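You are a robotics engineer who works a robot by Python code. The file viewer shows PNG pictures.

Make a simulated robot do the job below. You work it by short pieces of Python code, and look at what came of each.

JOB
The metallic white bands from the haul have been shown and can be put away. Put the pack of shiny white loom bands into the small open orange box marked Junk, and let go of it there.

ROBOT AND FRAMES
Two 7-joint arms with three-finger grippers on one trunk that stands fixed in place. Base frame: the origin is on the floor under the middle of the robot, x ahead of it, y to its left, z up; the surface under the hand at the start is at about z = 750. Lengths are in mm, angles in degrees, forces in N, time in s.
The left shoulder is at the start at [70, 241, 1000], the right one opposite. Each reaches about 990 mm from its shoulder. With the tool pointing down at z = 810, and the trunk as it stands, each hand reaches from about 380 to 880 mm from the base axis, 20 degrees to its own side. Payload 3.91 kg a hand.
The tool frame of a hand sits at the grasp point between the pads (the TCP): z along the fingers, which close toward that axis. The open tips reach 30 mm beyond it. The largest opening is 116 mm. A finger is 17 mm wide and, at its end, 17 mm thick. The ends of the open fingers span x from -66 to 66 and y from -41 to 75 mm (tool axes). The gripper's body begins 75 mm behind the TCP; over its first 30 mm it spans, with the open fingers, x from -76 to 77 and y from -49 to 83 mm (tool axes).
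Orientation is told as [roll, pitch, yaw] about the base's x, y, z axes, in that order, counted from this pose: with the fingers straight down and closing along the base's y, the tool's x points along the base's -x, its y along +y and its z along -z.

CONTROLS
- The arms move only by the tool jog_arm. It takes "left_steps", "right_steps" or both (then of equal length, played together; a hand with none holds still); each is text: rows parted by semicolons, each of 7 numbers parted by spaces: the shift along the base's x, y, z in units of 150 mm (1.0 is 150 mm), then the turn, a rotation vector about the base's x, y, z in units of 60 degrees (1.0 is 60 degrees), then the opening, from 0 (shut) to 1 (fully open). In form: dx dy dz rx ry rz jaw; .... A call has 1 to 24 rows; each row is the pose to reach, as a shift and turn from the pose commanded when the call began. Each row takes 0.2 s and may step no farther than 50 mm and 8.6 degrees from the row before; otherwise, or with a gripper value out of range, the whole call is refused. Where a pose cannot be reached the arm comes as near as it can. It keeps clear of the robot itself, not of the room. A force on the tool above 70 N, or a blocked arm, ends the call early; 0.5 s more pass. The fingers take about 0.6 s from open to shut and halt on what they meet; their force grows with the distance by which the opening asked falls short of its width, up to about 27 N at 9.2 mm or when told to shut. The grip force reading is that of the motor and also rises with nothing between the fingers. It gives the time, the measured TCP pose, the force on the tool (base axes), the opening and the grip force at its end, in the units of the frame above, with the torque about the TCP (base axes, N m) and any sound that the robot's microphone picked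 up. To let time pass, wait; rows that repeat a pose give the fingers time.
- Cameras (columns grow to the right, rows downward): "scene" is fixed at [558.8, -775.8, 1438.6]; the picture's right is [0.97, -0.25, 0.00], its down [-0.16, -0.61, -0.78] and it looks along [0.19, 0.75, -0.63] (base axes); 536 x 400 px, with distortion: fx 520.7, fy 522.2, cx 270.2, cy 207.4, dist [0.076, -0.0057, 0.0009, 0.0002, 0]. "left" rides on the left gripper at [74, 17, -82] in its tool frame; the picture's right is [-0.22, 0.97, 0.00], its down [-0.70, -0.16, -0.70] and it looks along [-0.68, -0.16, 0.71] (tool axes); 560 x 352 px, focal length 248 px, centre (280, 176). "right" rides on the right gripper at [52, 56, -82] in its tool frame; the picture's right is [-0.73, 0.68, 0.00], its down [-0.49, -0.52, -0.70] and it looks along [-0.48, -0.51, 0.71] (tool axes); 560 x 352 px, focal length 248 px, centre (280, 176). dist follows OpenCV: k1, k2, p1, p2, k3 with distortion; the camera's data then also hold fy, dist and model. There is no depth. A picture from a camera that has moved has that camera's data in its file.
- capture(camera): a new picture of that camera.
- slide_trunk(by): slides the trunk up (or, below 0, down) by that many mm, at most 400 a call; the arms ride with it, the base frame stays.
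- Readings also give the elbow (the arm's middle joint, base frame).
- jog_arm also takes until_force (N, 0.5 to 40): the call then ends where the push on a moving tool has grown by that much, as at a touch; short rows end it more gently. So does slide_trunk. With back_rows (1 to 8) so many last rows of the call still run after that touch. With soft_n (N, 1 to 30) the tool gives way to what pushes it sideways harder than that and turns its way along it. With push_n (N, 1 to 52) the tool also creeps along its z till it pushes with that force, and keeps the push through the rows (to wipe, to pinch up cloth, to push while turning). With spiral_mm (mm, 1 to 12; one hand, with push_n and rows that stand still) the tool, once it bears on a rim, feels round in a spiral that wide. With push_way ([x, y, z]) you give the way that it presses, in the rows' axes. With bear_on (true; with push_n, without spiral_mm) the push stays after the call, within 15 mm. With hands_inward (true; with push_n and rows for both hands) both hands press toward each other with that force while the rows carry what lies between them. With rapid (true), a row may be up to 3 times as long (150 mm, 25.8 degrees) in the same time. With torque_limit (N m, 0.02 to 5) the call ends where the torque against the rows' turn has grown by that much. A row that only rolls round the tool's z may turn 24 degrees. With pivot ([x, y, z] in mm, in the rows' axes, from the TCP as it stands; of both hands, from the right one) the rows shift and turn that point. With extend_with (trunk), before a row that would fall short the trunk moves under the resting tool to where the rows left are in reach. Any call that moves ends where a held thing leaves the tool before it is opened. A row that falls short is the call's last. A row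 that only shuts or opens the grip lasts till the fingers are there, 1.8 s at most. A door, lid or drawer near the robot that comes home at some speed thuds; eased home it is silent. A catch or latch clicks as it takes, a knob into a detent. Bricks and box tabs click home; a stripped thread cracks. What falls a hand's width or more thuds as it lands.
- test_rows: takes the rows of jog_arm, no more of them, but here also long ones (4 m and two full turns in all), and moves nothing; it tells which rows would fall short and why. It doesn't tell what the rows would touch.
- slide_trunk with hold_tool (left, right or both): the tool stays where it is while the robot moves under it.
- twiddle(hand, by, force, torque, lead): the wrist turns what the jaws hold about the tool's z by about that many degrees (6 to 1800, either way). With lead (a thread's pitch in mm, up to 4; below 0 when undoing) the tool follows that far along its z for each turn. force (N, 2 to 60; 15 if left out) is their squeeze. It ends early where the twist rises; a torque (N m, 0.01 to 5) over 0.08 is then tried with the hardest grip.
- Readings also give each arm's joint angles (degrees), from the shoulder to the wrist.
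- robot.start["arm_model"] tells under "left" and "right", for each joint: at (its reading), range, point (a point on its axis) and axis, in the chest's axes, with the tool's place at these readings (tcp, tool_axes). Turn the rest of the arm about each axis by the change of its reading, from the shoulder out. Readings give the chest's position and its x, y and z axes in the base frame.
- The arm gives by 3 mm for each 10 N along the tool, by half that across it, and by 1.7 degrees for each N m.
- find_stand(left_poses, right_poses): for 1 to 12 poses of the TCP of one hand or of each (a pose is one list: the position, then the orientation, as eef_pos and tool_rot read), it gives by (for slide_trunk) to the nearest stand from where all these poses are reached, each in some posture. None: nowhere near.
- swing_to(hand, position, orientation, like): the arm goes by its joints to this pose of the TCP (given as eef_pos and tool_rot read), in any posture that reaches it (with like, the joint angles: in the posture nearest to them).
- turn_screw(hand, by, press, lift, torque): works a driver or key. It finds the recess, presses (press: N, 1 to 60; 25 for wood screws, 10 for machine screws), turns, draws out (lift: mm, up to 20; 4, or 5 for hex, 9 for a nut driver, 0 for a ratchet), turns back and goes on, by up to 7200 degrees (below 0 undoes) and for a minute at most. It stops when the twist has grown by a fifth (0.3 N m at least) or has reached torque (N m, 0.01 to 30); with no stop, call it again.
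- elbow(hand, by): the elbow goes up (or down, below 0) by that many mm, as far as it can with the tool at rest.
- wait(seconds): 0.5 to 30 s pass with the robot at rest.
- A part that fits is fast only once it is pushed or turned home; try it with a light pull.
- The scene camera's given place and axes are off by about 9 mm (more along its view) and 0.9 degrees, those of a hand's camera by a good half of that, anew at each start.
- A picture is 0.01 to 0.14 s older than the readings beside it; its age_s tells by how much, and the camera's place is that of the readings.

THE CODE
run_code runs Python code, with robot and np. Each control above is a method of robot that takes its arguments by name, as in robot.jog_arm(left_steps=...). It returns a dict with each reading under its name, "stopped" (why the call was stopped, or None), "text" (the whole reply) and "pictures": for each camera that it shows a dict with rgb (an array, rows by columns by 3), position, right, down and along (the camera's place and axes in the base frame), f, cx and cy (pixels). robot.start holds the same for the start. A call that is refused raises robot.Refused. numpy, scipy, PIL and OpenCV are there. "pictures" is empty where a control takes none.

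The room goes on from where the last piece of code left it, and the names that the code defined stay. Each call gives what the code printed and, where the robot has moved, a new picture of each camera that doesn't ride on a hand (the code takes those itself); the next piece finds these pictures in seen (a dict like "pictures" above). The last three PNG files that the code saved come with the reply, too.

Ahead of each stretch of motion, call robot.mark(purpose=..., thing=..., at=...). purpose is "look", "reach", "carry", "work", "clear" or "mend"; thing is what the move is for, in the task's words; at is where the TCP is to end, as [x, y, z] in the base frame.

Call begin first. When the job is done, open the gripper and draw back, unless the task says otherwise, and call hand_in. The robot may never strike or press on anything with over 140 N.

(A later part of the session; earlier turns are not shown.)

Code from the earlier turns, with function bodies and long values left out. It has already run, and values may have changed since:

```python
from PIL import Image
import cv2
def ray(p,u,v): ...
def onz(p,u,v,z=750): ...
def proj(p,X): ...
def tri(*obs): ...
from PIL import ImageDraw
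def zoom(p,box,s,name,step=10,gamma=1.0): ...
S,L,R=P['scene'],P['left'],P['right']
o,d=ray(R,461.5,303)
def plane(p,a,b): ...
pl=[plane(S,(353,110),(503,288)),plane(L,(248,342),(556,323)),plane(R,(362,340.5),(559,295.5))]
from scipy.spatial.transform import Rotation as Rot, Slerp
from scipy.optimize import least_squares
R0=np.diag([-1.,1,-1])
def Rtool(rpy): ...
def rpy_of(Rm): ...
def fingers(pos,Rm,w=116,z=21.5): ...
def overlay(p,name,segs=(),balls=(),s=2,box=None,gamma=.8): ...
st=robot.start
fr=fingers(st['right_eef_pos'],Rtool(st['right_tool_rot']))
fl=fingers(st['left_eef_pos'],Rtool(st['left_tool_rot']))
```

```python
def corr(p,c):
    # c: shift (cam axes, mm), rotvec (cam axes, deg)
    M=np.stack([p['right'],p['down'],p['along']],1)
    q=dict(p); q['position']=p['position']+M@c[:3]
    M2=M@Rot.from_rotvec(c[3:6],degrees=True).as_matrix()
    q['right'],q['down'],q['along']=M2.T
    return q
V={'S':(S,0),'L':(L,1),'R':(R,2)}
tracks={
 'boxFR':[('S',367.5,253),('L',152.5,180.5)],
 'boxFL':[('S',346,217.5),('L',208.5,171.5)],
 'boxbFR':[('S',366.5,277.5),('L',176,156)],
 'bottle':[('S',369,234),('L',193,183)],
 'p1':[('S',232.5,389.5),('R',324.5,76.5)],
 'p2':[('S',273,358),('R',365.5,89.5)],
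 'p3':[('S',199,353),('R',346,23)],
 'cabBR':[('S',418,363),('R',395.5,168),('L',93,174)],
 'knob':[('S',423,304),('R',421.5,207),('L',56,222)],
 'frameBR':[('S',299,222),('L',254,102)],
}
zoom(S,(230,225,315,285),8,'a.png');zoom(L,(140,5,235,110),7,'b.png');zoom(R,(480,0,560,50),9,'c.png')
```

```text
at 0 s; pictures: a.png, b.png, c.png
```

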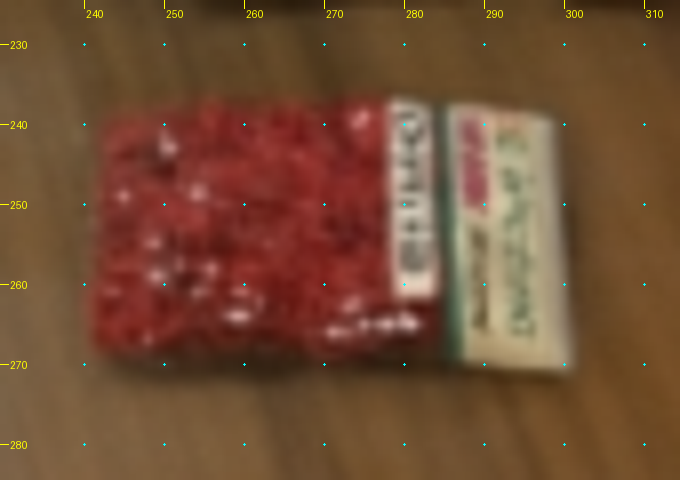

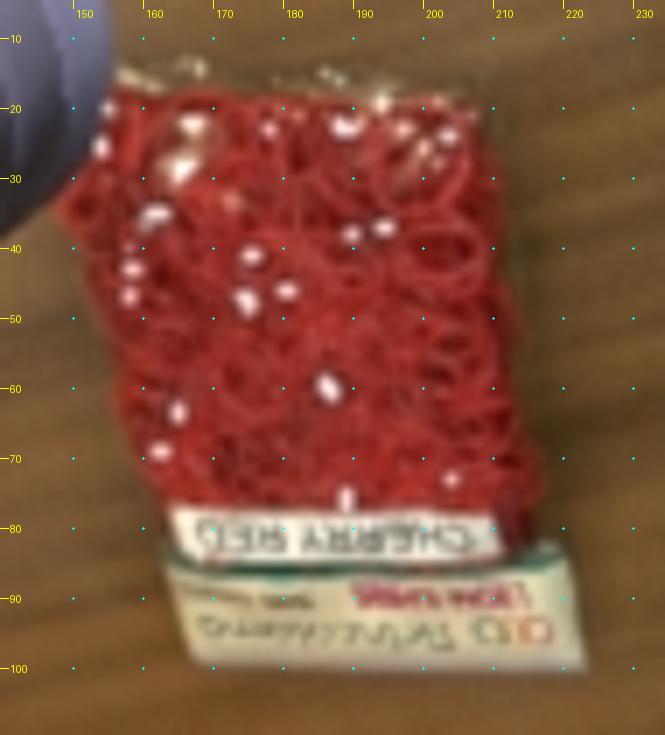

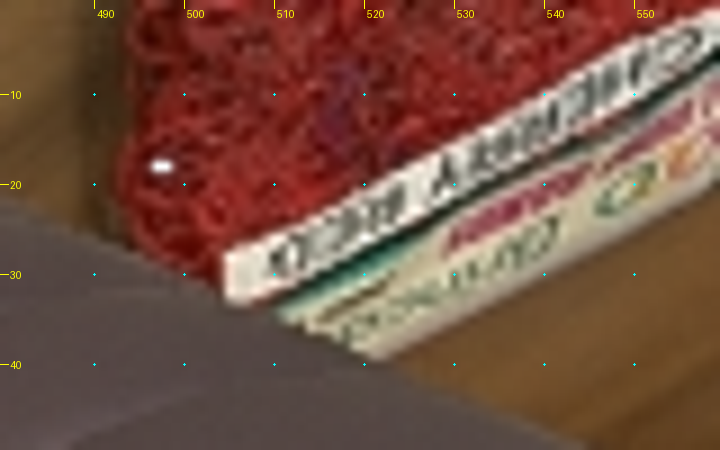

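```python
tracks.update({'redlab':[('S',278.5,261.5),('L',163.5,77),('R',504.3,28)],
 'redh1':[('S',301,271),('L',167.5,99.5)],'redh2':[('S',298.7,239),('L',223.5,100.3)]})
# finger silhouettes in hand cams (2x px): finger idx 0=90deg,1=210,2=330
sil={'R':[(2,0,400),(2,215,195),(2,42,597),(2,295,238),(1,585,425),(1,596,658),(1,633,420),(1,666,660),(0,760,90),(0,940,280),(0,865,2),(0,1118,110)],
     'L':[(2,2,301),(2,285,77),(1,462,440),(1,420,700),(1,515,440),(1,496,700),(0,830,250),(0,1118,646),(0,910,189),(0,1118,357)]}
hp={'R':(np.array(st['right_eef_pos']),Rtool(st['right_tool_rot'])),'L':(np.array(st['left_eef_pos']),Rtool(st['left_tool_rot']))}
# finger centre lines in the scene picture (4x px), tip centres
tipS=[('R',0,411,812),('R',1,641,1007),('R',2,174,1087),('L',0,893,321),('L',1,1068,405),('L',2,804,437)]
def bundle(verbose=True):
    names=list(tracks)
    X0=np.concatenate([tri(*[(V[c][0],u,v) for c,u,v in tracks[n]])[0] for n in names])
    def res(x):
        C=x[:18].reshape(3,6); rf,rr,zt=x[18:21]; X=x[21:].reshape(-1,3)
        Q={k:corr(p,C[i]) for k,(p,i) in V.items()}
        r=[C[0,:3]/[5,5,8],C[0,3:]/.6,C[1:,:3].ravel()/3.5,C[1:,3:].ravel()/.35,[(rf-8.5)/.3,(rr-66.5)/.5,(zt-23)/2]]
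        for n,Xi in zip(names,X):
            for c,u,v in tracks[n]: r.append((proj(Q[c],Xi)[0]-[u,v])/.8)
            if n in('boxbFR','cabBR','frameBR'): r.append([(Xi[2]-750)/3])
        for c in sil:
            pos,Rm=hp[c];F=fingers(pos,Rm,2*(rr-8.5))
            for i,u,v in sil[c]:
                o,d=ray(Q[c],u/2-.25,v/2-.25);n=np.cross(d,Rm[:,2]);n/=np.linalg.norm(n)
                r.append([(abs(n@(F[i]-o))-rf)/.4])
        for c,i,u,v in tipS:
            pos,Rm=hp[c];F=fingers(pos,Rm,2*(rr-8.5),zt)
            r.append((proj(Q['S'],F[i])[0]-[u/4-.5,v/4-.5])/.8)
        return np.concatenate(r)
    s=least_squares(res,np.r_[np.zeros(18),8.5,66.5,23,X0],loss='soft_l1')
    C=s.x[:18].reshape(3,6); X=dict(zip(names,s.x[21:].reshape(-1,3)))
    Q={k:corr(p,C[i]) for k,(p,i) in V.items()}
    if verbose:
        print(C.round(2),s.x[18:21].round(2),s.cost)
        for n in names: print(n,X[n].round(1),[(c,(proj(Q[c],X[n])[0]-[u,v]).round(1).tolist()) for c,u,v in tracks[n]])
    return C,Q,X
C,Q,X=bundle()
for uv in [(188.5,342),(232,314),(273,358),(232.5,389.5),(199,353),(240,323)]:
    print(uv,onz(Q['S'],*uv,757).round())
pl=[plane(Q['S'],(353,110),(503,288)),plane(Q['L'],(248,342),(556,323)),plane(Q['R'],(362,340.5),(559,295.5))]
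for y in (-400,-150,100):
    for idx in ([0,1],[0,2]):
        A=np.array([[pl[i][0][0],pl[i][0][2]] for i in idx]);b=np.array([pl[i][1]-pl[i][0][1]*y for i in idx])
        print(y,idx,np.linalg.lstsq(A,b,rcond=None)[0].round())
```

```text
[[ 4.240e+00  3.100e-01  1.360e+00  3.600e-01  2.100e-01  4.000e-02]
 [-2.080e+00  1.690e+00  1.148e+01 -2.000e-02  7.700e-01  6.000e-02]
 [ 2.010e+00  5.750e+00  1.200e+00  1.000e-02  1.000e-02  2.000e-01]] [ 8.37 66.43 23.51] 13.669306247327759
boxFR [ 885.1 -199.4  824.6] [('S', [-0.2, 0.2]), ('L', [0.1, 0.3])]
boxFL [ 885.9 -101.2  824.1] [('S', [0.4, -0.3]), ('L', [-0.1, -0.4])]
boxbFR [ 897.7 -187.4  750.1] [('S', [-0.2, 0.1]), ('L', [0.1, 0.2])]
bottle [ 913.6 -144.2  814.3] [('S', [0.2, -0.2]), ('L', [-0.1, -0.3])]
p1 [ 621.  -345.   751.2] [('S', [0.2, -0.2]), ('R', [-0.3, -0.1])]
p2 [ 690.7 -310.7  753.6] [('S', [-0.1, 0.1]), ('R', [0.2, 0.1])]
p3 [ 582.9 -272.9  754.2] [('S', [0.2, -0.1]), ('R', [-0.2, -0.1])]
cabBR [ 902.4 -371.6  750.9] [('S', [-0.4, 0.2]), ('R', [-0.0, 0.4]), ('L', [0.3, 0.1])]
knob [ 893.8 -359.3  874.3] [('S', [0.0, -0.1]), ('R', [-0.2, 0.1]), ('L', [0.1, -0.1])]
frameBR [824.3 -11.4 750.5] [('S', [-0.6, 0.4]), ('L', [0.2, 0.5])]
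redlab [ 751.8 -122.4  763.9] [('S', [0.1, 0.1]), ('L', [-0.1, 0.1]), ('R', [0.1, -0.2])]
redh1 [ 789.1 -142.4  750.1] [('S', [0.1, -0.1]), ('L', [-0.0, -0.1])]
redh2 [810.6 -57.8 749.1] [('S', [-0.0, 0.0]), ('L', [0.0, 0.0])]
(188.5, 342) [ 570. -251.  757.]
(232, 314) [ 646. -214.  757.]
(273, 358) [ 690. -313.  757.]
(232.5, 389.5) [ 620. -349.  757.]
(199, 353) [ 582. -275.  757.]
(240, 323) [ 655. -235.  757.]
-400 [0, 1] [ 863. 1063.]
-400 [0, 2] [ 862. 1065.]
-150 [0, 1] [ 857. 1066.]
-150 [0, 2] [ 859. 1065.]
100 [0, 1] [ 851. 1069.]
100 [0, 2] [ 855. 1064.]
at 0 s; pictures: none, as the robot has not moved
```

```python
cmd={'p':np.array(st['right_eef_pos'],float),'R':Rtool(st['right_tool_rot']),'j':1.0}
def rows_of(poses):
    out=[];pp,pR=cmd['p'],cmd['R'];mx=[0,0]
    for p,Rm,j in poses:
        d=(np.array(p)-cmd['p'])/150; rv=Rot.from_matrix(Rm@cmd['R'].T).as_rotvec(degrees=True)/60
        mx=[max(mx[0],np.linalg.norm(p-pp)),max(mx[1],np.degrees(Rot.from_matrix(Rm@pR.T).magnitude()))];pp,pR=p,Rm
        out.append(' '.join(f'{v:.5f}' for v in [*d,*rv,j]))
    print('rows',len(out),'max step',np.round(mx,1))
    return '; '.join(out)
def show(r):
    print({k:r[k] for k in r if k.startswith('right') or k in('stopped','t','chest position','sound')})
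    for l in r['text'].splitlines():
        if not l.startswith(('left_','right_','chest','trunk','t:')): print(l)
def go(poses,**kw):
    global last
    r=robot.jog_arm(right_steps=rows_of(poses),**kw); last=r
    if r['stopped'] is None: cmd.update(p=np.array(poses[-1][0],float),R=poses[-1][1],j=poses[-1][2])
    else: cmd.update(p=np.array(r['right_eef_pos'],float),R=Rtool(r['right_tool_rot']))
    show(r); return r
def ease(n): 
    t=np.arange(1,n+1)/n; return t*t*(3-2*t)
def bez(pts,t):
    pts=[np.array(p,float) for p in pts]
    while len(pts)>1: pts=[a*(1-t)+b*t for a,b in zip(pts,pts[1:])]
    return pts[0]
def rint(A,B,t): return Rot.from_rotvec(t*Rot.from_matrix(B@A.T).as_rotvec()).as_matrix()@A
def path(pts,Rm,n,j=None):
    j=cmd['j'] if j is None else j
    return [(bez([cmd['p']]+pts,t),rint(cmd['R'],Rm,t),cmd['j']+(j-cmd['j'])*t) for t in ease(n)]
Rg=Rtool([0,0,26])
ps=path([[616.5,-248,1010],[616.5,-248,860]],Rg,12)
print(robot.test_rows(right_steps=rows_of(ps))['text'])
robot.mark(purpose='reach',thing='pack of shiny white loom bands',at=[616.5,-248,782])
r=go(ps)
R1=robot.capture(camera='right')['pictures']['right'];S1=robot.capture(camera='scene')['pictures']['scene']
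Fg=fingers([616.5,-248,782],Rg)
overlay(corr(R1,C[2]),'a.png',balls=[(c,8.5) for c in Fg])
zoom(R1,(160,0,400,160),5,'b.png')
overlay(corr(S1,C[0]),'c.png',balls=[(c,8.5) for c in Fg+fingers(r['right_eef_pos'],Rtool(r['right_tool_rot']))])
```

```text
rows 12 max step [32.7  3.2]
every row is in reach
rows 12 max step [32.7  3.2]
{'stopped': None, 't': 3.5, 'right_eef_pos': [616.3, -248.2, 862.4], 'right_tool_rot': [-0.3, 0.0, 25.9], 'right_force': [-0.9, -0.6, -0.2], 'right_wrist_torque': [0.0, 0.05, -0.02], 'right_gripper_width': 115.9, 'right_grip_force': 0.0, 'right_joint angles': [131.0, 42.3, 47.4, 97.8, -36.0, -89.8, 41.5], 'right_elbow': [302.9, -469.7, 1170.7], "right joints allow a turn about the tool's z of": [190.0, -260.0], 'chest position': [3.5, -2.1, 999.7]}
right joints allow a turn about the tool's z of: [190.0, -260.0]
at 4 s; pictures: scene, a.png, b.png, c.png
```

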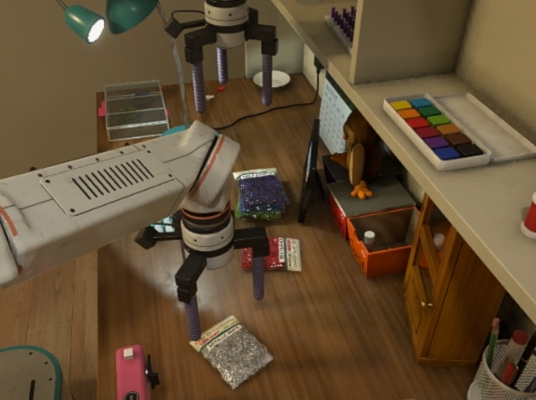

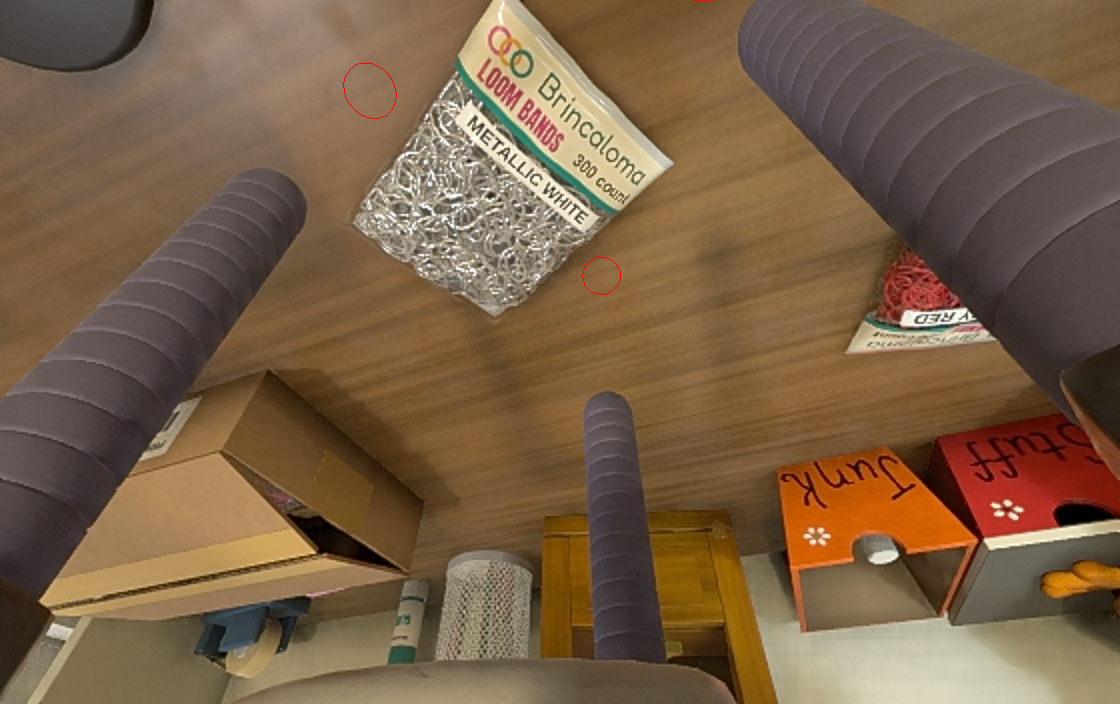

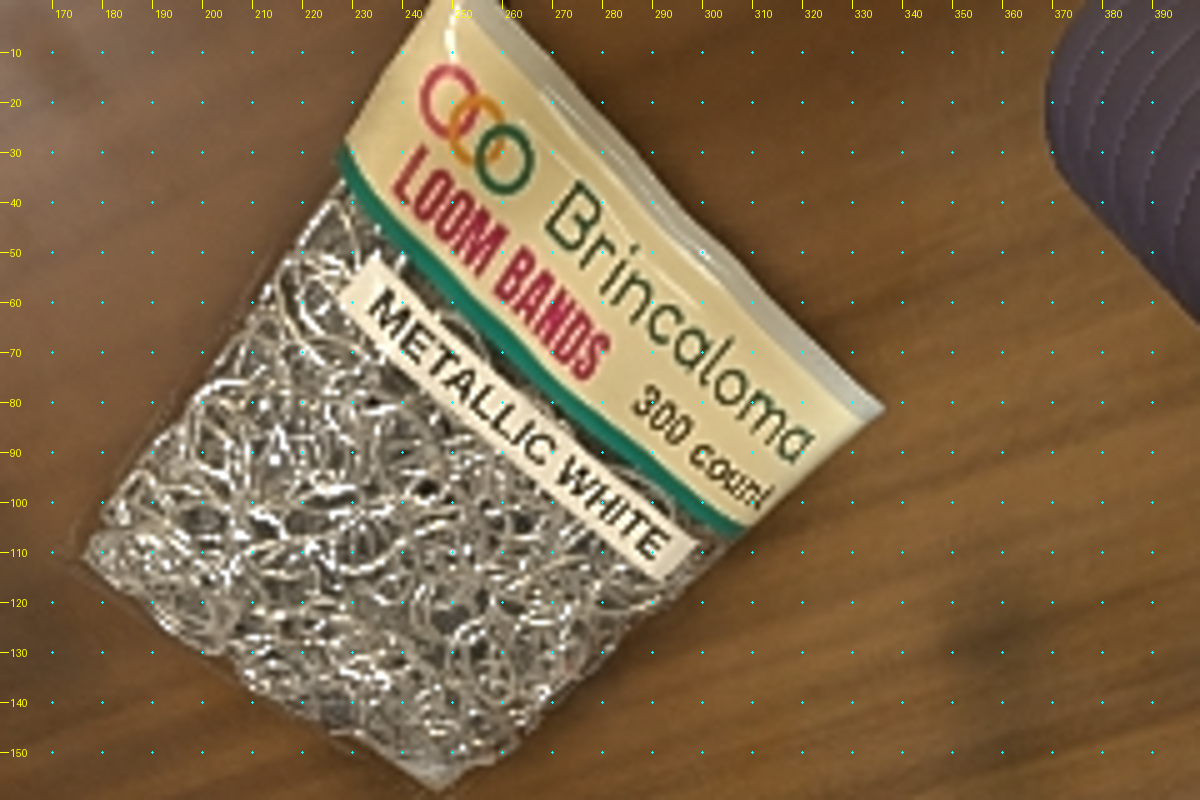

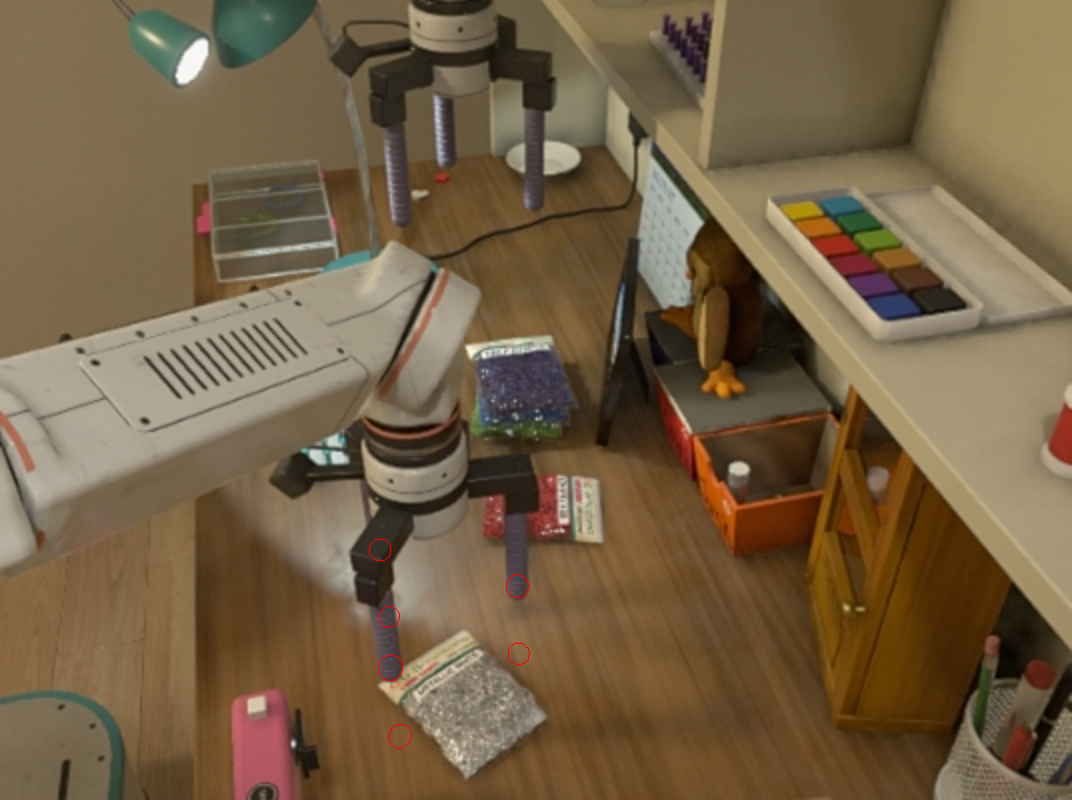

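```python
zoom(R1,(340,205,510,330),7,'a.png')
def ortho(p,c,ang,z,half=80,s=5,name='o.png',marks=()):
    n=int(2*half*s);a=np.radians(ang);ex=np.array([np.cos(a),np.sin(a),0]);ey=np.array([-np.sin(a),np.cos(a),0])
    g=(np.arange(n)+.5)/s-half;U,W=np.meshgrid(g,-g)
    Xw=np.array([c[0],c[1],z])+U.reshape(-1,1)*ex+W.reshape(-1,1)*ey
    uv=proj(p,Xw).reshape(n,n,2).astype(np.float32)
    im=Image.fromarray(cv2.remap(p['rgb'],uv[...,0],uv[...,1],cv2.INTER_CUBIC));d=ImageDraw.Draw(im)
    for k in range(-half+10,half,10):
        d.text(((k+half)*s-5,2),str(k),fill='yellow');d.text((2,(half-k)*s-5),str(k),fill='yellow')
        for m in range(-half+10,half,10): d.ellipse([(k+half)*s-1,(half-m)*s-1,(k+half)*s+1,(half-m)*s+1],fill='cyan')
    im.save(name)
ortho(corr(R1,C[2]),(628.5,-272.7),26,755,name='b.png')
ortho(Q['S'],(628.5,-272.7),26,755,name='c.png')
```

```text
at 4 s; pictures: a.png, b.png, c.png
```

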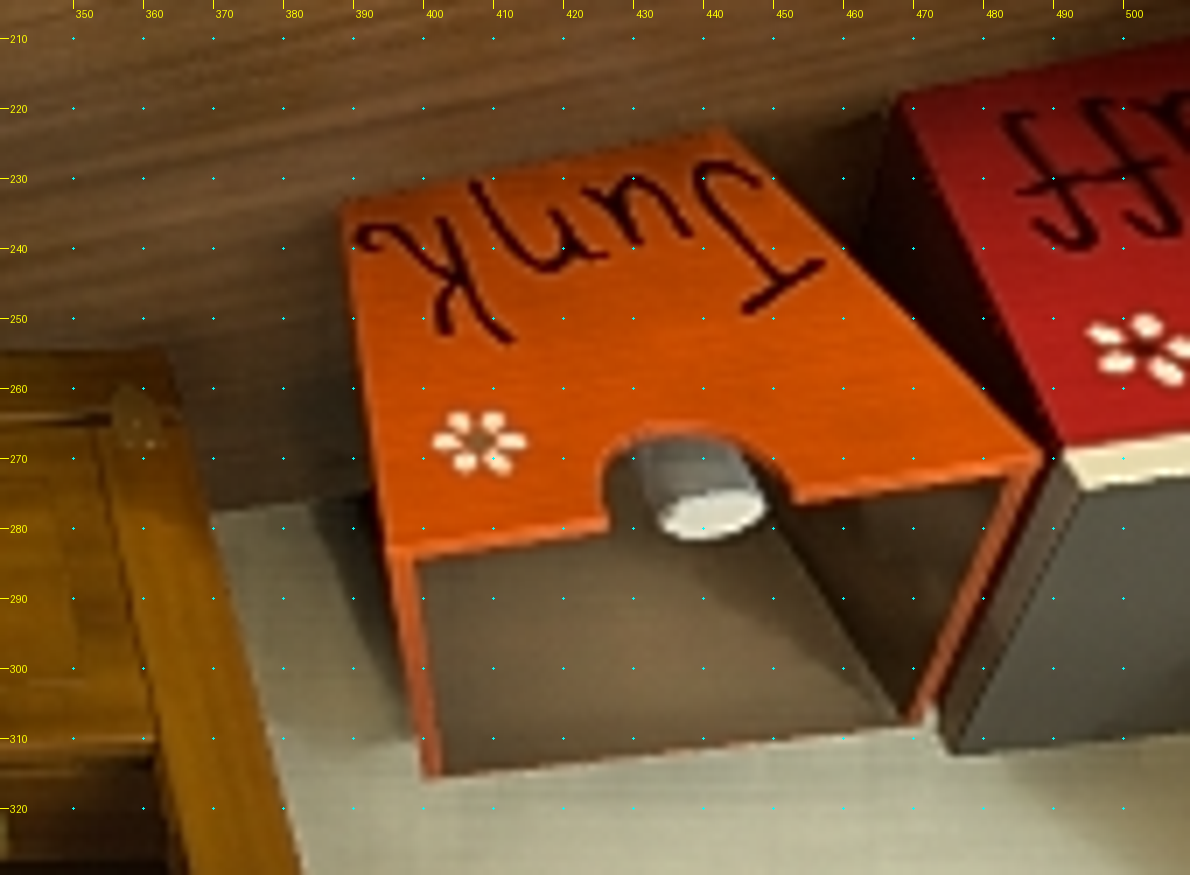

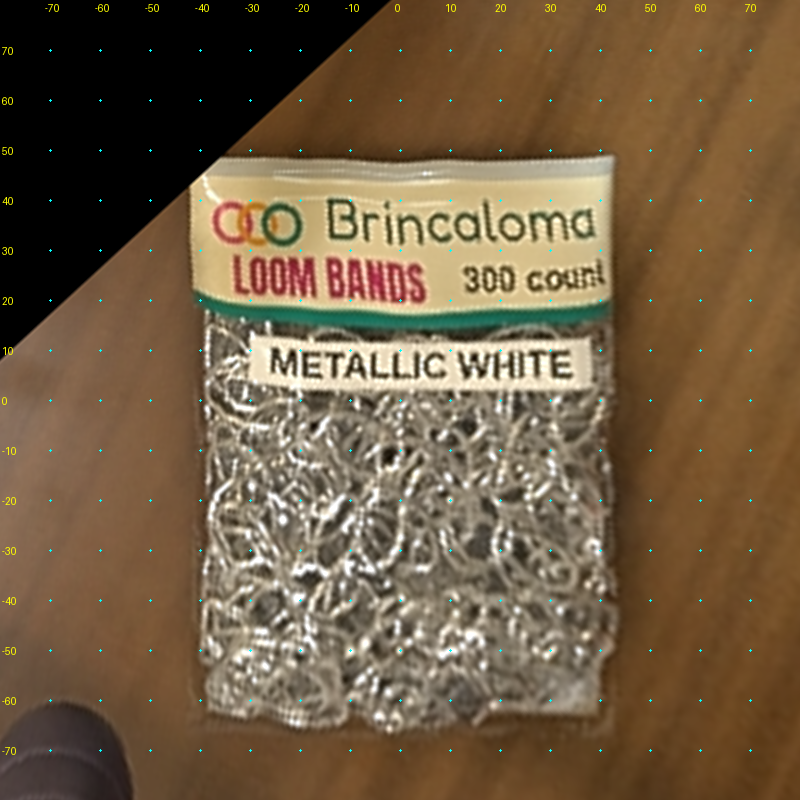

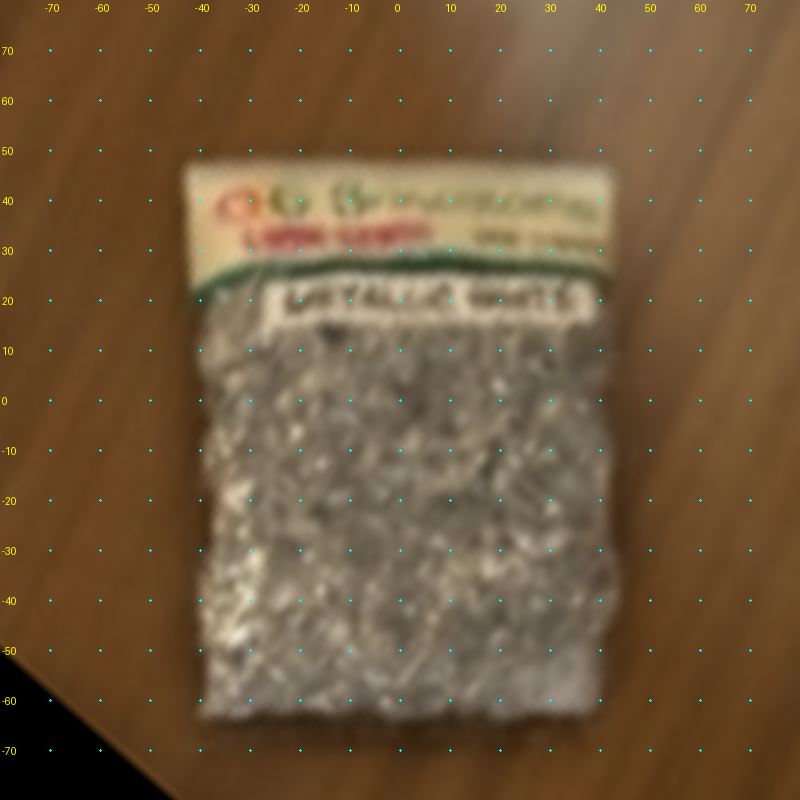

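```python
V['R1']=(R1,2)
tracks['boxFR']=[('S',367.5,253.5),('L',152,180.3),('R1',394.8,282.5)]
tracks['boxFL']=[('S',346,217.5),('L',208.5,171.5),('R1',488.5,269)]
tracks['boxbFR'].append(('R1',388,233.5))
tracks['boxbFL']=[('L',212,149),('R1',443,222.5)]
tracks['boxBR']=[('L',190.5,225.5),('R1',400,315.7)]
tracks['boxBL']=[('S',415,205.5),('R1',471,308)]
tracks['bottle'].append(('R1',441.3,278))
tracks['p2'].append(('R1',247.5,157.5));tracks['p1'].append(('R1',176,110))
tracks['p4']=[('S',232,314),('R1',336.5,81)]
tracks['lab']=[('S',208.7,350),('R',350.3,35.5),('R1',226.5,60)]
tracks['cabBR'].append(('R1',271.5,258))
tracks['cabBL']=[('S',403.5,288),('R1',363,254.5)]
C,Q,X=bundle()
print('wall',onz(Q['R1'],376,277))
def Rplace(th,yaw=0): return Rot.from_euler('z',yaw,degrees=True).as_matrix()@Rot.from_euler('y',-(90-th),degrees=True).as_matrix()@Rtool([0,0,-90])
for th,x in ((20,970),(25,972),(30,978)):
    print(robot.test_rows(right_steps=rows_of([(np.array([616.5,-248,782]),Rg,1),(np.array([620,-245,870]),Rg,1),(np.array([700,-170,930]),Rplace(70,40),1),(np.array([850,-150,940]),Rplace(th),1),(np.array([x,-150,935]),Rplace(th),1),(np.array([x,-150,875]),Rplace(th),1)]))['text'])
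```

```text
[[ 3.880e+00  1.300e-01  1.420e+00  3.100e-01  2.600e-01 -0.000e+00]
 [-1.750e+00  2.000e+00  1.104e+01 -7.000e-02  6.300e-01  6.000e-02]
 [ 2.050e+00  5.120e+00  1.480e+00 -2.000e-01 -1.000e-02  1.900e-01]] [ 8.35 66.45 24.19] 17.615550368494873
boxFR [ 884.9 -201.5  824.1] [('S', [-0.1, 0.5]), ('L', [0.2, -0.1]), ('R1', [0.1, 0.3])]
boxFL [ 885.9 -101.9  823.1] [('S', [0.3, 0.0]), ('L', [0.1, -1.1]), ('R1', [-0.0, 0.4])]
boxbFR [ 897.8 -188.8  750.5] [('S', [-0.1, 0.2]), ('L', [-0.0, 0.2]), ('R1', [0.1, -0.1])]
bottle [ 913.6 -145.1  815.3] [('S', [0.2, -0.6]), ('L', [-0.1, -0.2]), ('R1', [-0.1, -0.1])]
p1 [ 621.5 -346.2  752.3] [('S', [0.4, -0.4]), ('R', [-0.4, 0.1]), ('R1', [-0.0, -0.2])]
p2 [ 691.3 -311.7  754.4] [('S', [0.1, -0.1]), ('R', [0.3, 0.2]), ('R1', [-0.2, -0.3])]
p3 [ 583.3 -273.9  754.5] [('S', [0.3, -0.2]), ('R', [-0.3, -0.1])]
cabBR [ 902.1 -373.1  752.4] [('S', [-0.3, 0.2]), ('R', [-0.2, 0.6]), ('L', [0.2, 0.3]), ('R1', [0.2, -0.4])]
knob [ 893.5 -360.3  875.3] [('S', [0.0, -0.3]), ('R', [-0.4, 0.2]), ('L', [0.1, -0.2])]
frameBR [824.7 -12.2 750.3] [('S', [-0.6, 0.4]), ('L', [0.1, 0.5])]
redlab [ 752.  -123.5  763.9] [('S', [0.1, 0.2]), ('L', [-0.2, 0.2]), ('R', [0.0, -0.3])]
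redh1 [ 789.3 -143.5  750.2] [('S', [0.1, -0.1]), ('L', [-0.0, -0.1])]
redh2 [810.9 -58.8 749. ] [('S', [-0.0, 0.0]), ('L', [0.0, 0.0])]
boxbFL [ 898.1 -116.2  749.3] [('L', [-0.1, 0.1]), ('R1', [0.0, -0.1])]
boxBR [1020.5 -201.4  824.4] [('L', [-0.2, 0.4]), ('R1', [0.1, -0.3])]
boxBL [1022.8 -102.2  823.8] [('S', [0.0, 0.1]), ('R1', [0.1, 0.0])]
p4 [ 647.4 -210.2  751.4] [('S', [-0.0, 0.0]), ('R1', [0.0, 0.0])]
lab [ 597.7 -279.7  764.7] [('S', [-0.0, -0.2]), ('R', [-0.5, 0.2]), ('R1', [0.2, -0.1])]
cabBL [ 948.8 -231.   751.4] [('S', [-0.1, 1.3]), ('R1', [0.6, 0.4])]
wall [1047.40056595 -221.50045462  750.        ]
rows 6 max step [151.7  78.2]
every row is in reach
rows 6 max step [151.7  78.2]
every row is in reach
rows 6 max step [151.7  78.2]
every row is in reach
at 4 s; pictures: scene
```

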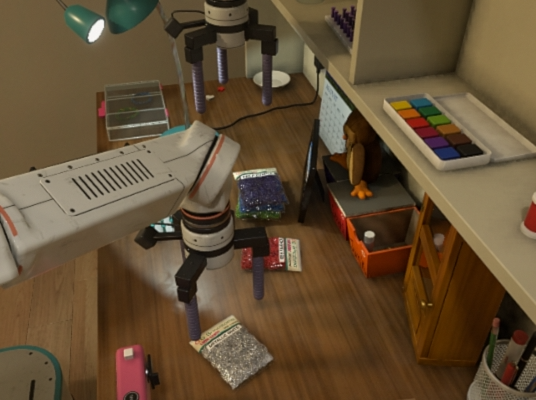

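```python
def Rslant(heading,th,roll=0):
    # tool z along heading, th below level; the finger at tool 330 deg is on top
    h=np.array([np.cos(np.radians(heading)),np.sin(np.radians(heading)),0]);t=np.radians(th);Z=np.array([0,0,1.])
    z=h*np.cos(t)-Z*np.sin(t);up=h*np.sin(t)+Z*np.cos(t)
    W=np.stack([up,np.cross(z,up),z],1)
    return W@Rot.from_euler('z',30+roll,degrees=True).as_matrix()
UP=np.array([np.cos(np.radians(330)),np.sin(np.radians(330)),0])
def Gtool(w): return -UP*(w/2+8.5)/2+np.array([0,0,21.5])
def tcp_for(G,Rm,w): return np.array(G,float)-Rm@Gtool(w)
hd=np.array([np.cos(np.radians(116)),np.sin(np.radians(116)),0]);ex=np.array([np.cos(np.radians(26)),np.sin(np.radians(26)),0])
ortho(Q['R1'],(628.5,-272.7),26,754,name='b.png')
G0=np.array([628.5,-272.7,0])-8*hd+0.3*ex
Rp=Rslant(-64,25)
pre=tcp_for(G0+[0,0,800],Rp,104);print(pre,rpy_of(Rp),np.round(fingers(pre,Rp,104),1))
ps=path([[pre[0],pre[1],866]],Rp,18); 
ps=path([[pre[0],pre[1],866],pre],Rp,18,j=110/116)
print([round(min(f[2] for f in fingers(p,Rm))-8.5) for p,Rm,j in ps])
print(robot.test_rows(right_steps=rows_of(ps))['text'])
Rb=Rslant(0,35)
seq=[ps[5],ps[8],ps[11],ps[-1],(tcp_for(G0+[0,0,758],Rp,100),Rp,.8),(tcp_for(G0+[0,0,830],Rp,100),Rp,.8),(tcp_for([780,-152,865],Rb,100),Rb,.8),(tcp_for([940,-152,850],Rb,100),Rb,.8),(tcp_for([955,-152,835],Rb,100),Rb,.8)]
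print(robot.test_rows(right_steps=rows_of(seq))['text'])
print(seq[-1][0])
```

```text
[ 629.33890041 -273.73564912  836.50210319] [-46.99692847  51.71009587  62.20398975] [[ 585.2 -302.7  800. ]
 [ 679.4 -256.8  800. ]
 [ 649.1 -314.2  882.2]]
[829, 828, 826, 823, 819, 816, 812, 808, 804, 801, 798, 795, 793, 792, 790, 789, 789, 789]
rows 18 max step [3.2 7.2]
every row is in reach
rows 9 max step [196.2  64.7]
every row is in reach
[ 954.16534181 -152.          871.29209068]
at 4 s; pictures: scene, b.png
```

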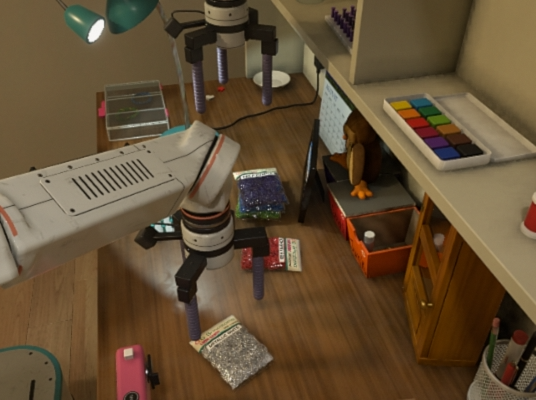

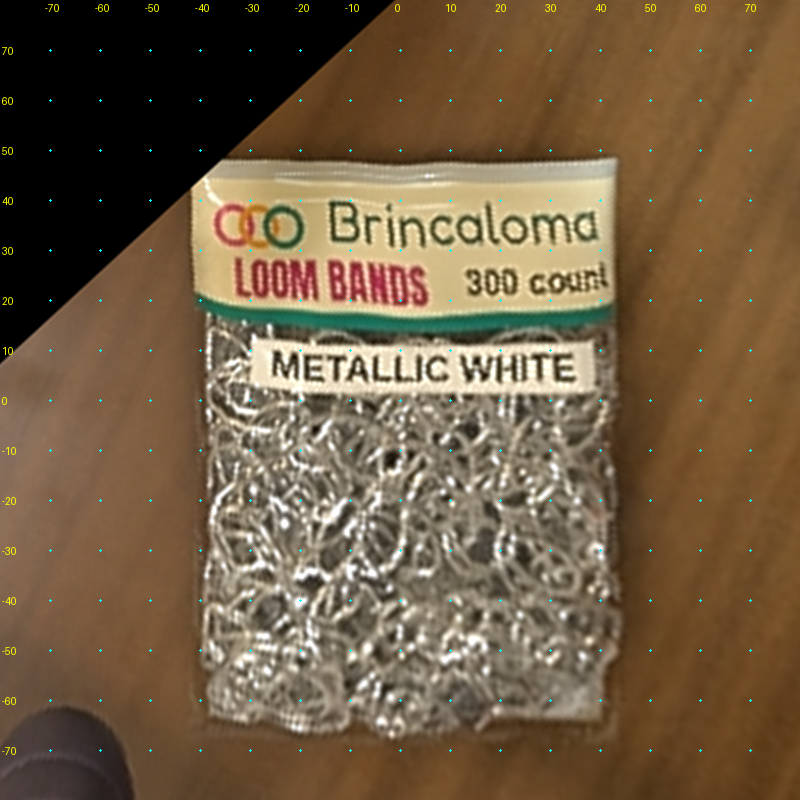

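```python
G0=np.array([628.5,-272.7,0])-8*hd+0.6*ex
pre=tcp_for(G0+[0,0,785],Rp,104)
ps=path([[pre[0],pre[1],866],pre],Rp,18,j=110/116)
print([round(min(f[2] for f in fingers(p,Rm))-8.5) for p,Rm,j in ps])
robot.mark(purpose='reach',thing='pack of shiny white loom bands',at=list(tcp_for(G0+[0,0,759],Rp,104).round(1)))
r=go(ps)
def look(r,box=(150,250,330,400)):
    global Rc,Sc
    Rc=corr(robot.capture(camera='right')['pictures']['right'],C[2]);Sc=corr(robot.capture(camera='scene')['pictures']['scene'],C[0])
    overlay(Rc,'a.png');zoom(Sc,box,6,'b.png',gamma=.8)
    print(np.round(fingers(r['right_eef_pos'],Rtool(r['right_tool_rot']),r['right_gripper_width']),1))
look(r)
ortho(Rc,G0,26,754,name='c.png')
```

```text
[829, 828, 826, 823, 819, 815, 810, 805, 800, 796, 791, 787, 783, 780, 777, 775, 774, 774]
rows 18 max step [4.8 7.2]
{'stopped': None, 't': 7.3, 'right_eef_pos': [630.2, -272.0, 824.7], 'right_tool_rot': [-46.7, 51.6, 62.5], 'right_force': [-0.5, -1.5, 0.0], 'right_wrist_torque': [-0.02, 0.0, 0.0], 'right_gripper_width': 110.0, 'right_grip_force': 0.1, 'right_joint angles': [126.5, 15.6, 34.7, 108.7, -68.8, -114.0, 33.3], 'right_elbow': [374.0, -323.6, 1193.3], "right joints allow a turn about the tool's z of": [150.0, -220.0], 'chest position': [4.9, -1.1, 999.6]}
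right joints allow a turn about the tool's z of: [150.0, -220.0]
[[ 583.4 -301.5  786.8]
 [ 682.2 -253.2  786.8]
 [ 650.6 -313.8  873. ]]
at 7 s; pictures: scene, a.png, b.png, c.png
```

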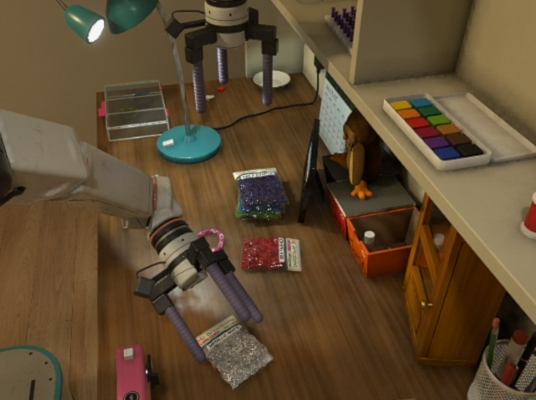

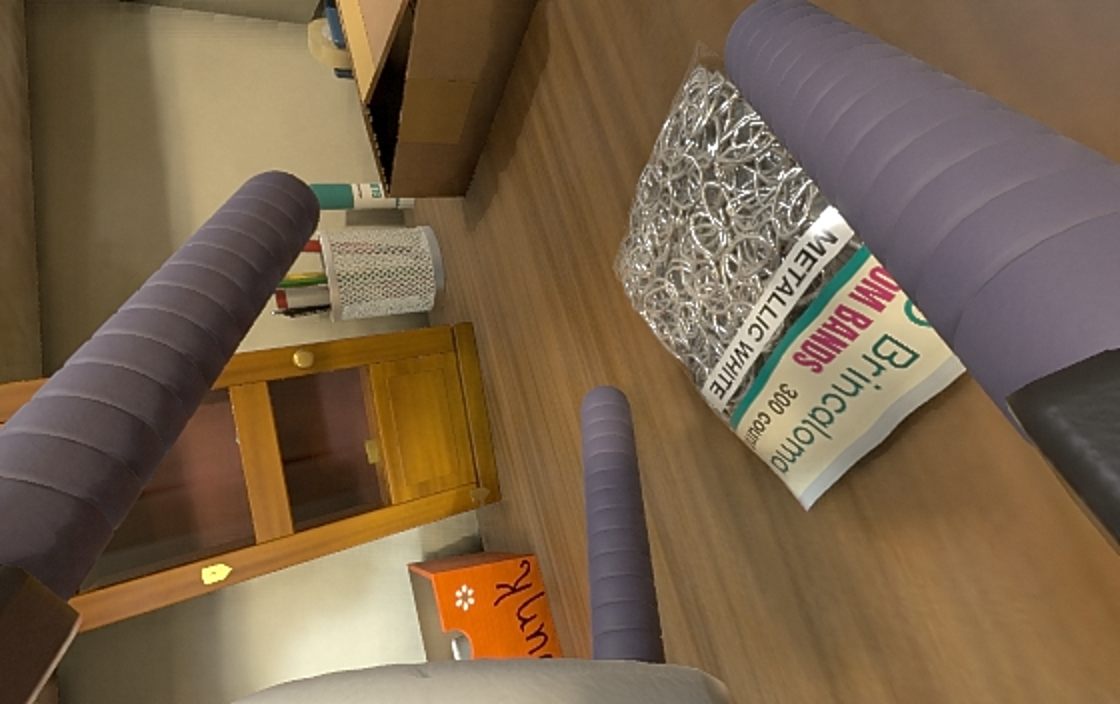

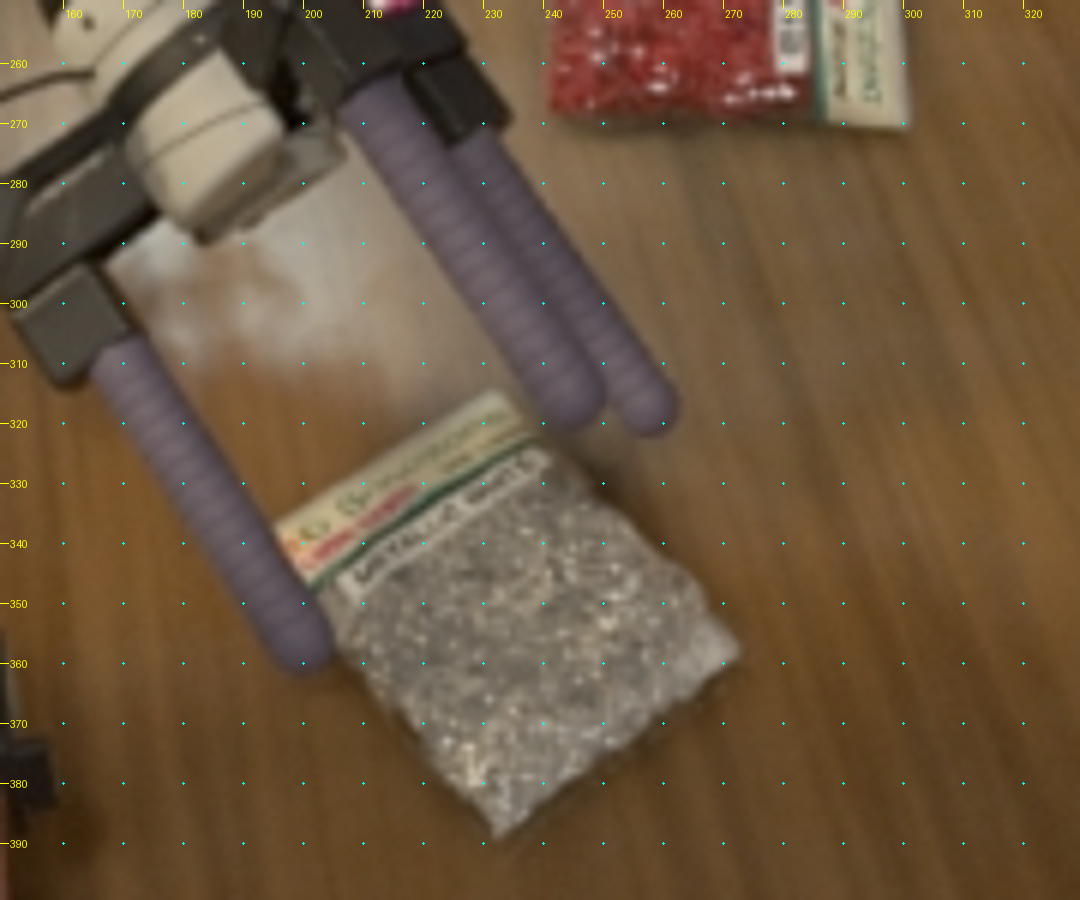

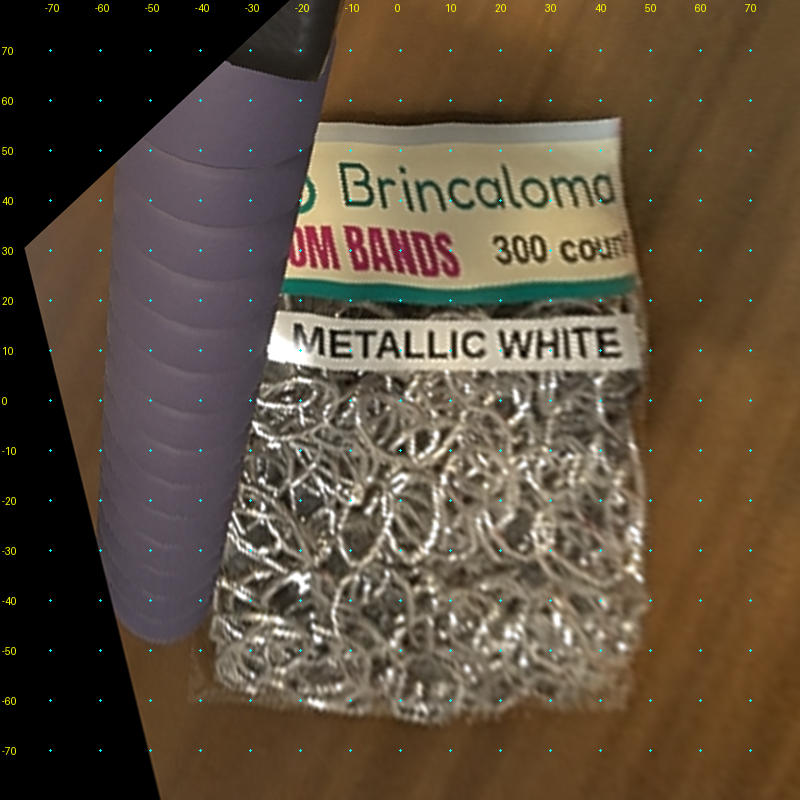

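```python
zs=[781,776.5,772,768,765,763,761.5,760.2,759,758,757,756,755]
ps=[(tcp_for(G0+[0,0,z],Rp,105),Rp,(110 if z>770 else 105)/116) for z in zs]
r=go(ps,until_force=3)
look(r)
```

```text
rows 13 max step [4.5 0. ]
{'stopped': "stopped in row 13 (right hand): the force on the tool changed by as much as was asked; the commanded pose now lies on the row's line, as far along as the tool got", 't': 10.7, 'right_eef_pos': [628.6, -271.7, 796.8], 'right_tool_rot': [-47.3, 51.5, 61.8], 'right_force': [1.5, 0.1, 0.6], 'right_wrist_torque': [-0.04, 0.02, 0.04], 'right_gripper_width': 104.9, 'right_grip_force': 0.1, 'right_joint angles': [123.2, 14.4, 33.7, 107.8, -70.7, -113.1, 35.9], 'right_elbow': [388.0, -313.6, 1177.8], "right joints allow a turn about the tool's z of": [150.0, -220.0], 'chest position': [6.0, 0.7, 999.8]}
right joints allow a turn about the tool's z of: [150.0, -220.0]
stopped in row 13 (right hand): the force on the tool changed by as much as was asked; the commanded pose now lies on the row's line, as far along as the tool got
[[ 584.1 -300.6  759.8]
 [ 679.2 -254.6  760.4]
 [ 648.1 -312.5  843. ]]
at 11 s; pictures: scene, a.png, b.png
```

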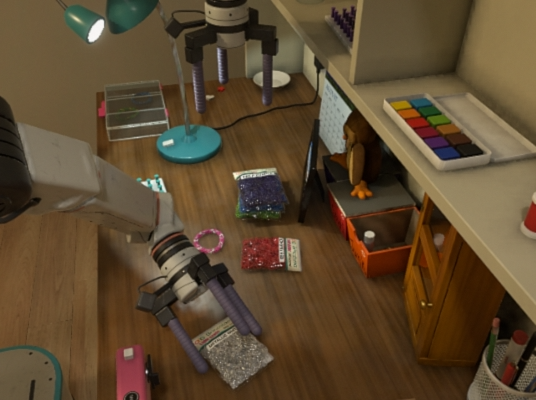

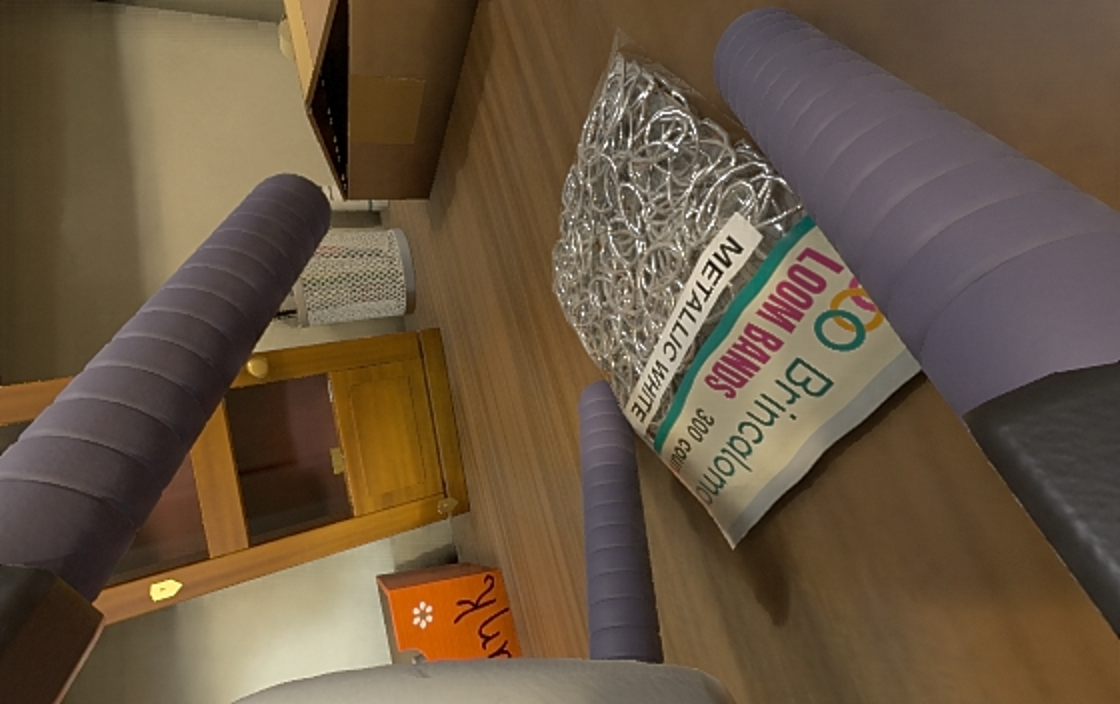

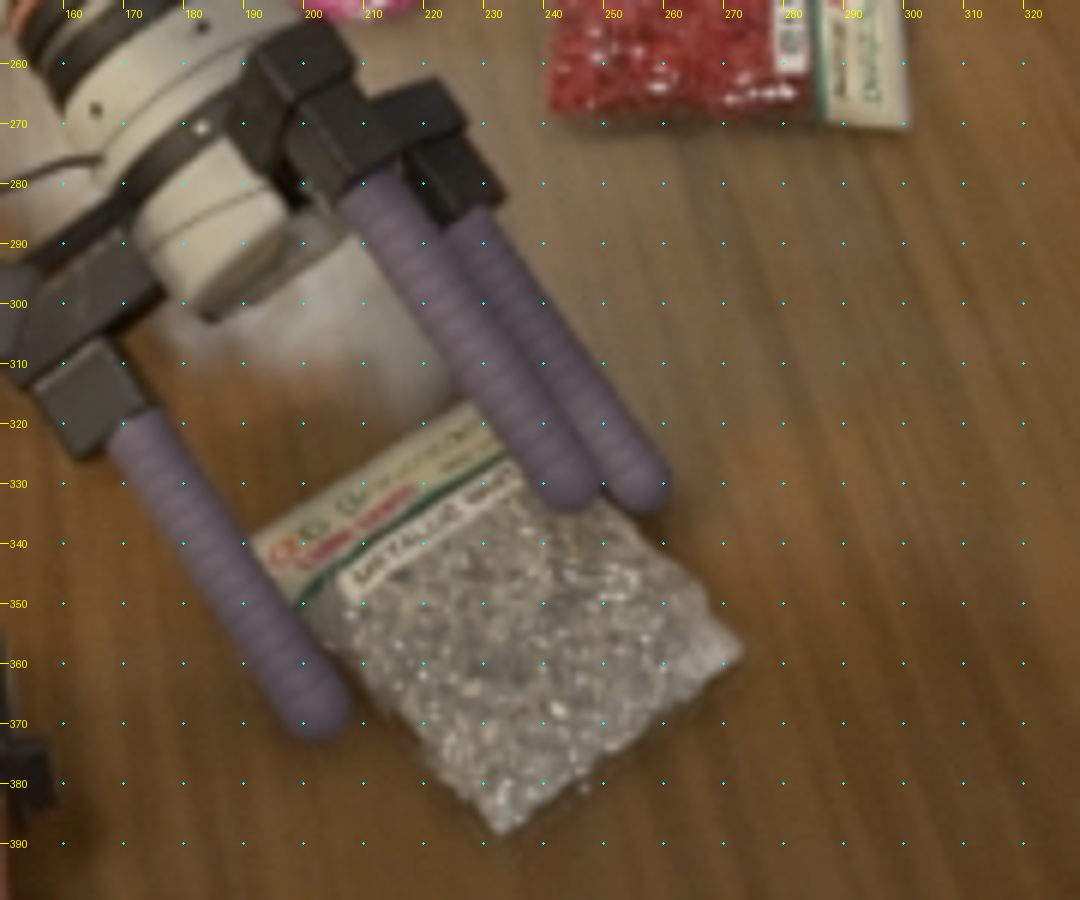

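```python
p=tcp_for(G0+[0,0,760],Rp,105);p[2]=r['right_eef_pos'][2]
cmd.update(p=p,R=Rp,j=105/116)
r=go([(p+[0,0,-0.5],Rp,98/116),(p+[0,0,-1.5],Rp,90/116),(p+[0,0,-1.8],Rp,80/116),(p+[0,0,-1.8],Rp,80/116),(p+[0,0,-1.8],Rp,80/116)])
look(r)
```

```text
rows 5 max step [1. 0.]
{'stopped': None, 't': 12.2, 'right_eef_pos': [628.0, -273.1, 793.9], 'right_tool_rot': [-46.9, 51.5, 62.2], 'right_force': [-0.1, 0.3, 0.1], 'right_mean force': [0.24, -0.18, 0.13], 'right_wrist_torque': [0.03, 0.01, 0.02], 'right_gripper_width': 79.9, 'right_grip_force': 0.7, 'right_joint angles': [123.1, 14.4, 33.6, 107.7, -70.8, -112.9, 35.8], 'right_elbow': [391.5, -315.0, 1174.3], "right joints allow a turn about the tool's z of": [150.0, -220.0], 'chest position': [6.0, 0.6, 999.8]}
right joints allow a turn about the tool's z of: [150.0, -220.0]
[[ 594.3 -299.6  762.7]
 [ 669.8 -263.   762.9]
 [ 645.4 -309.2  828.6]]
at 12 s; pictures: scene, a.png, b.png
```

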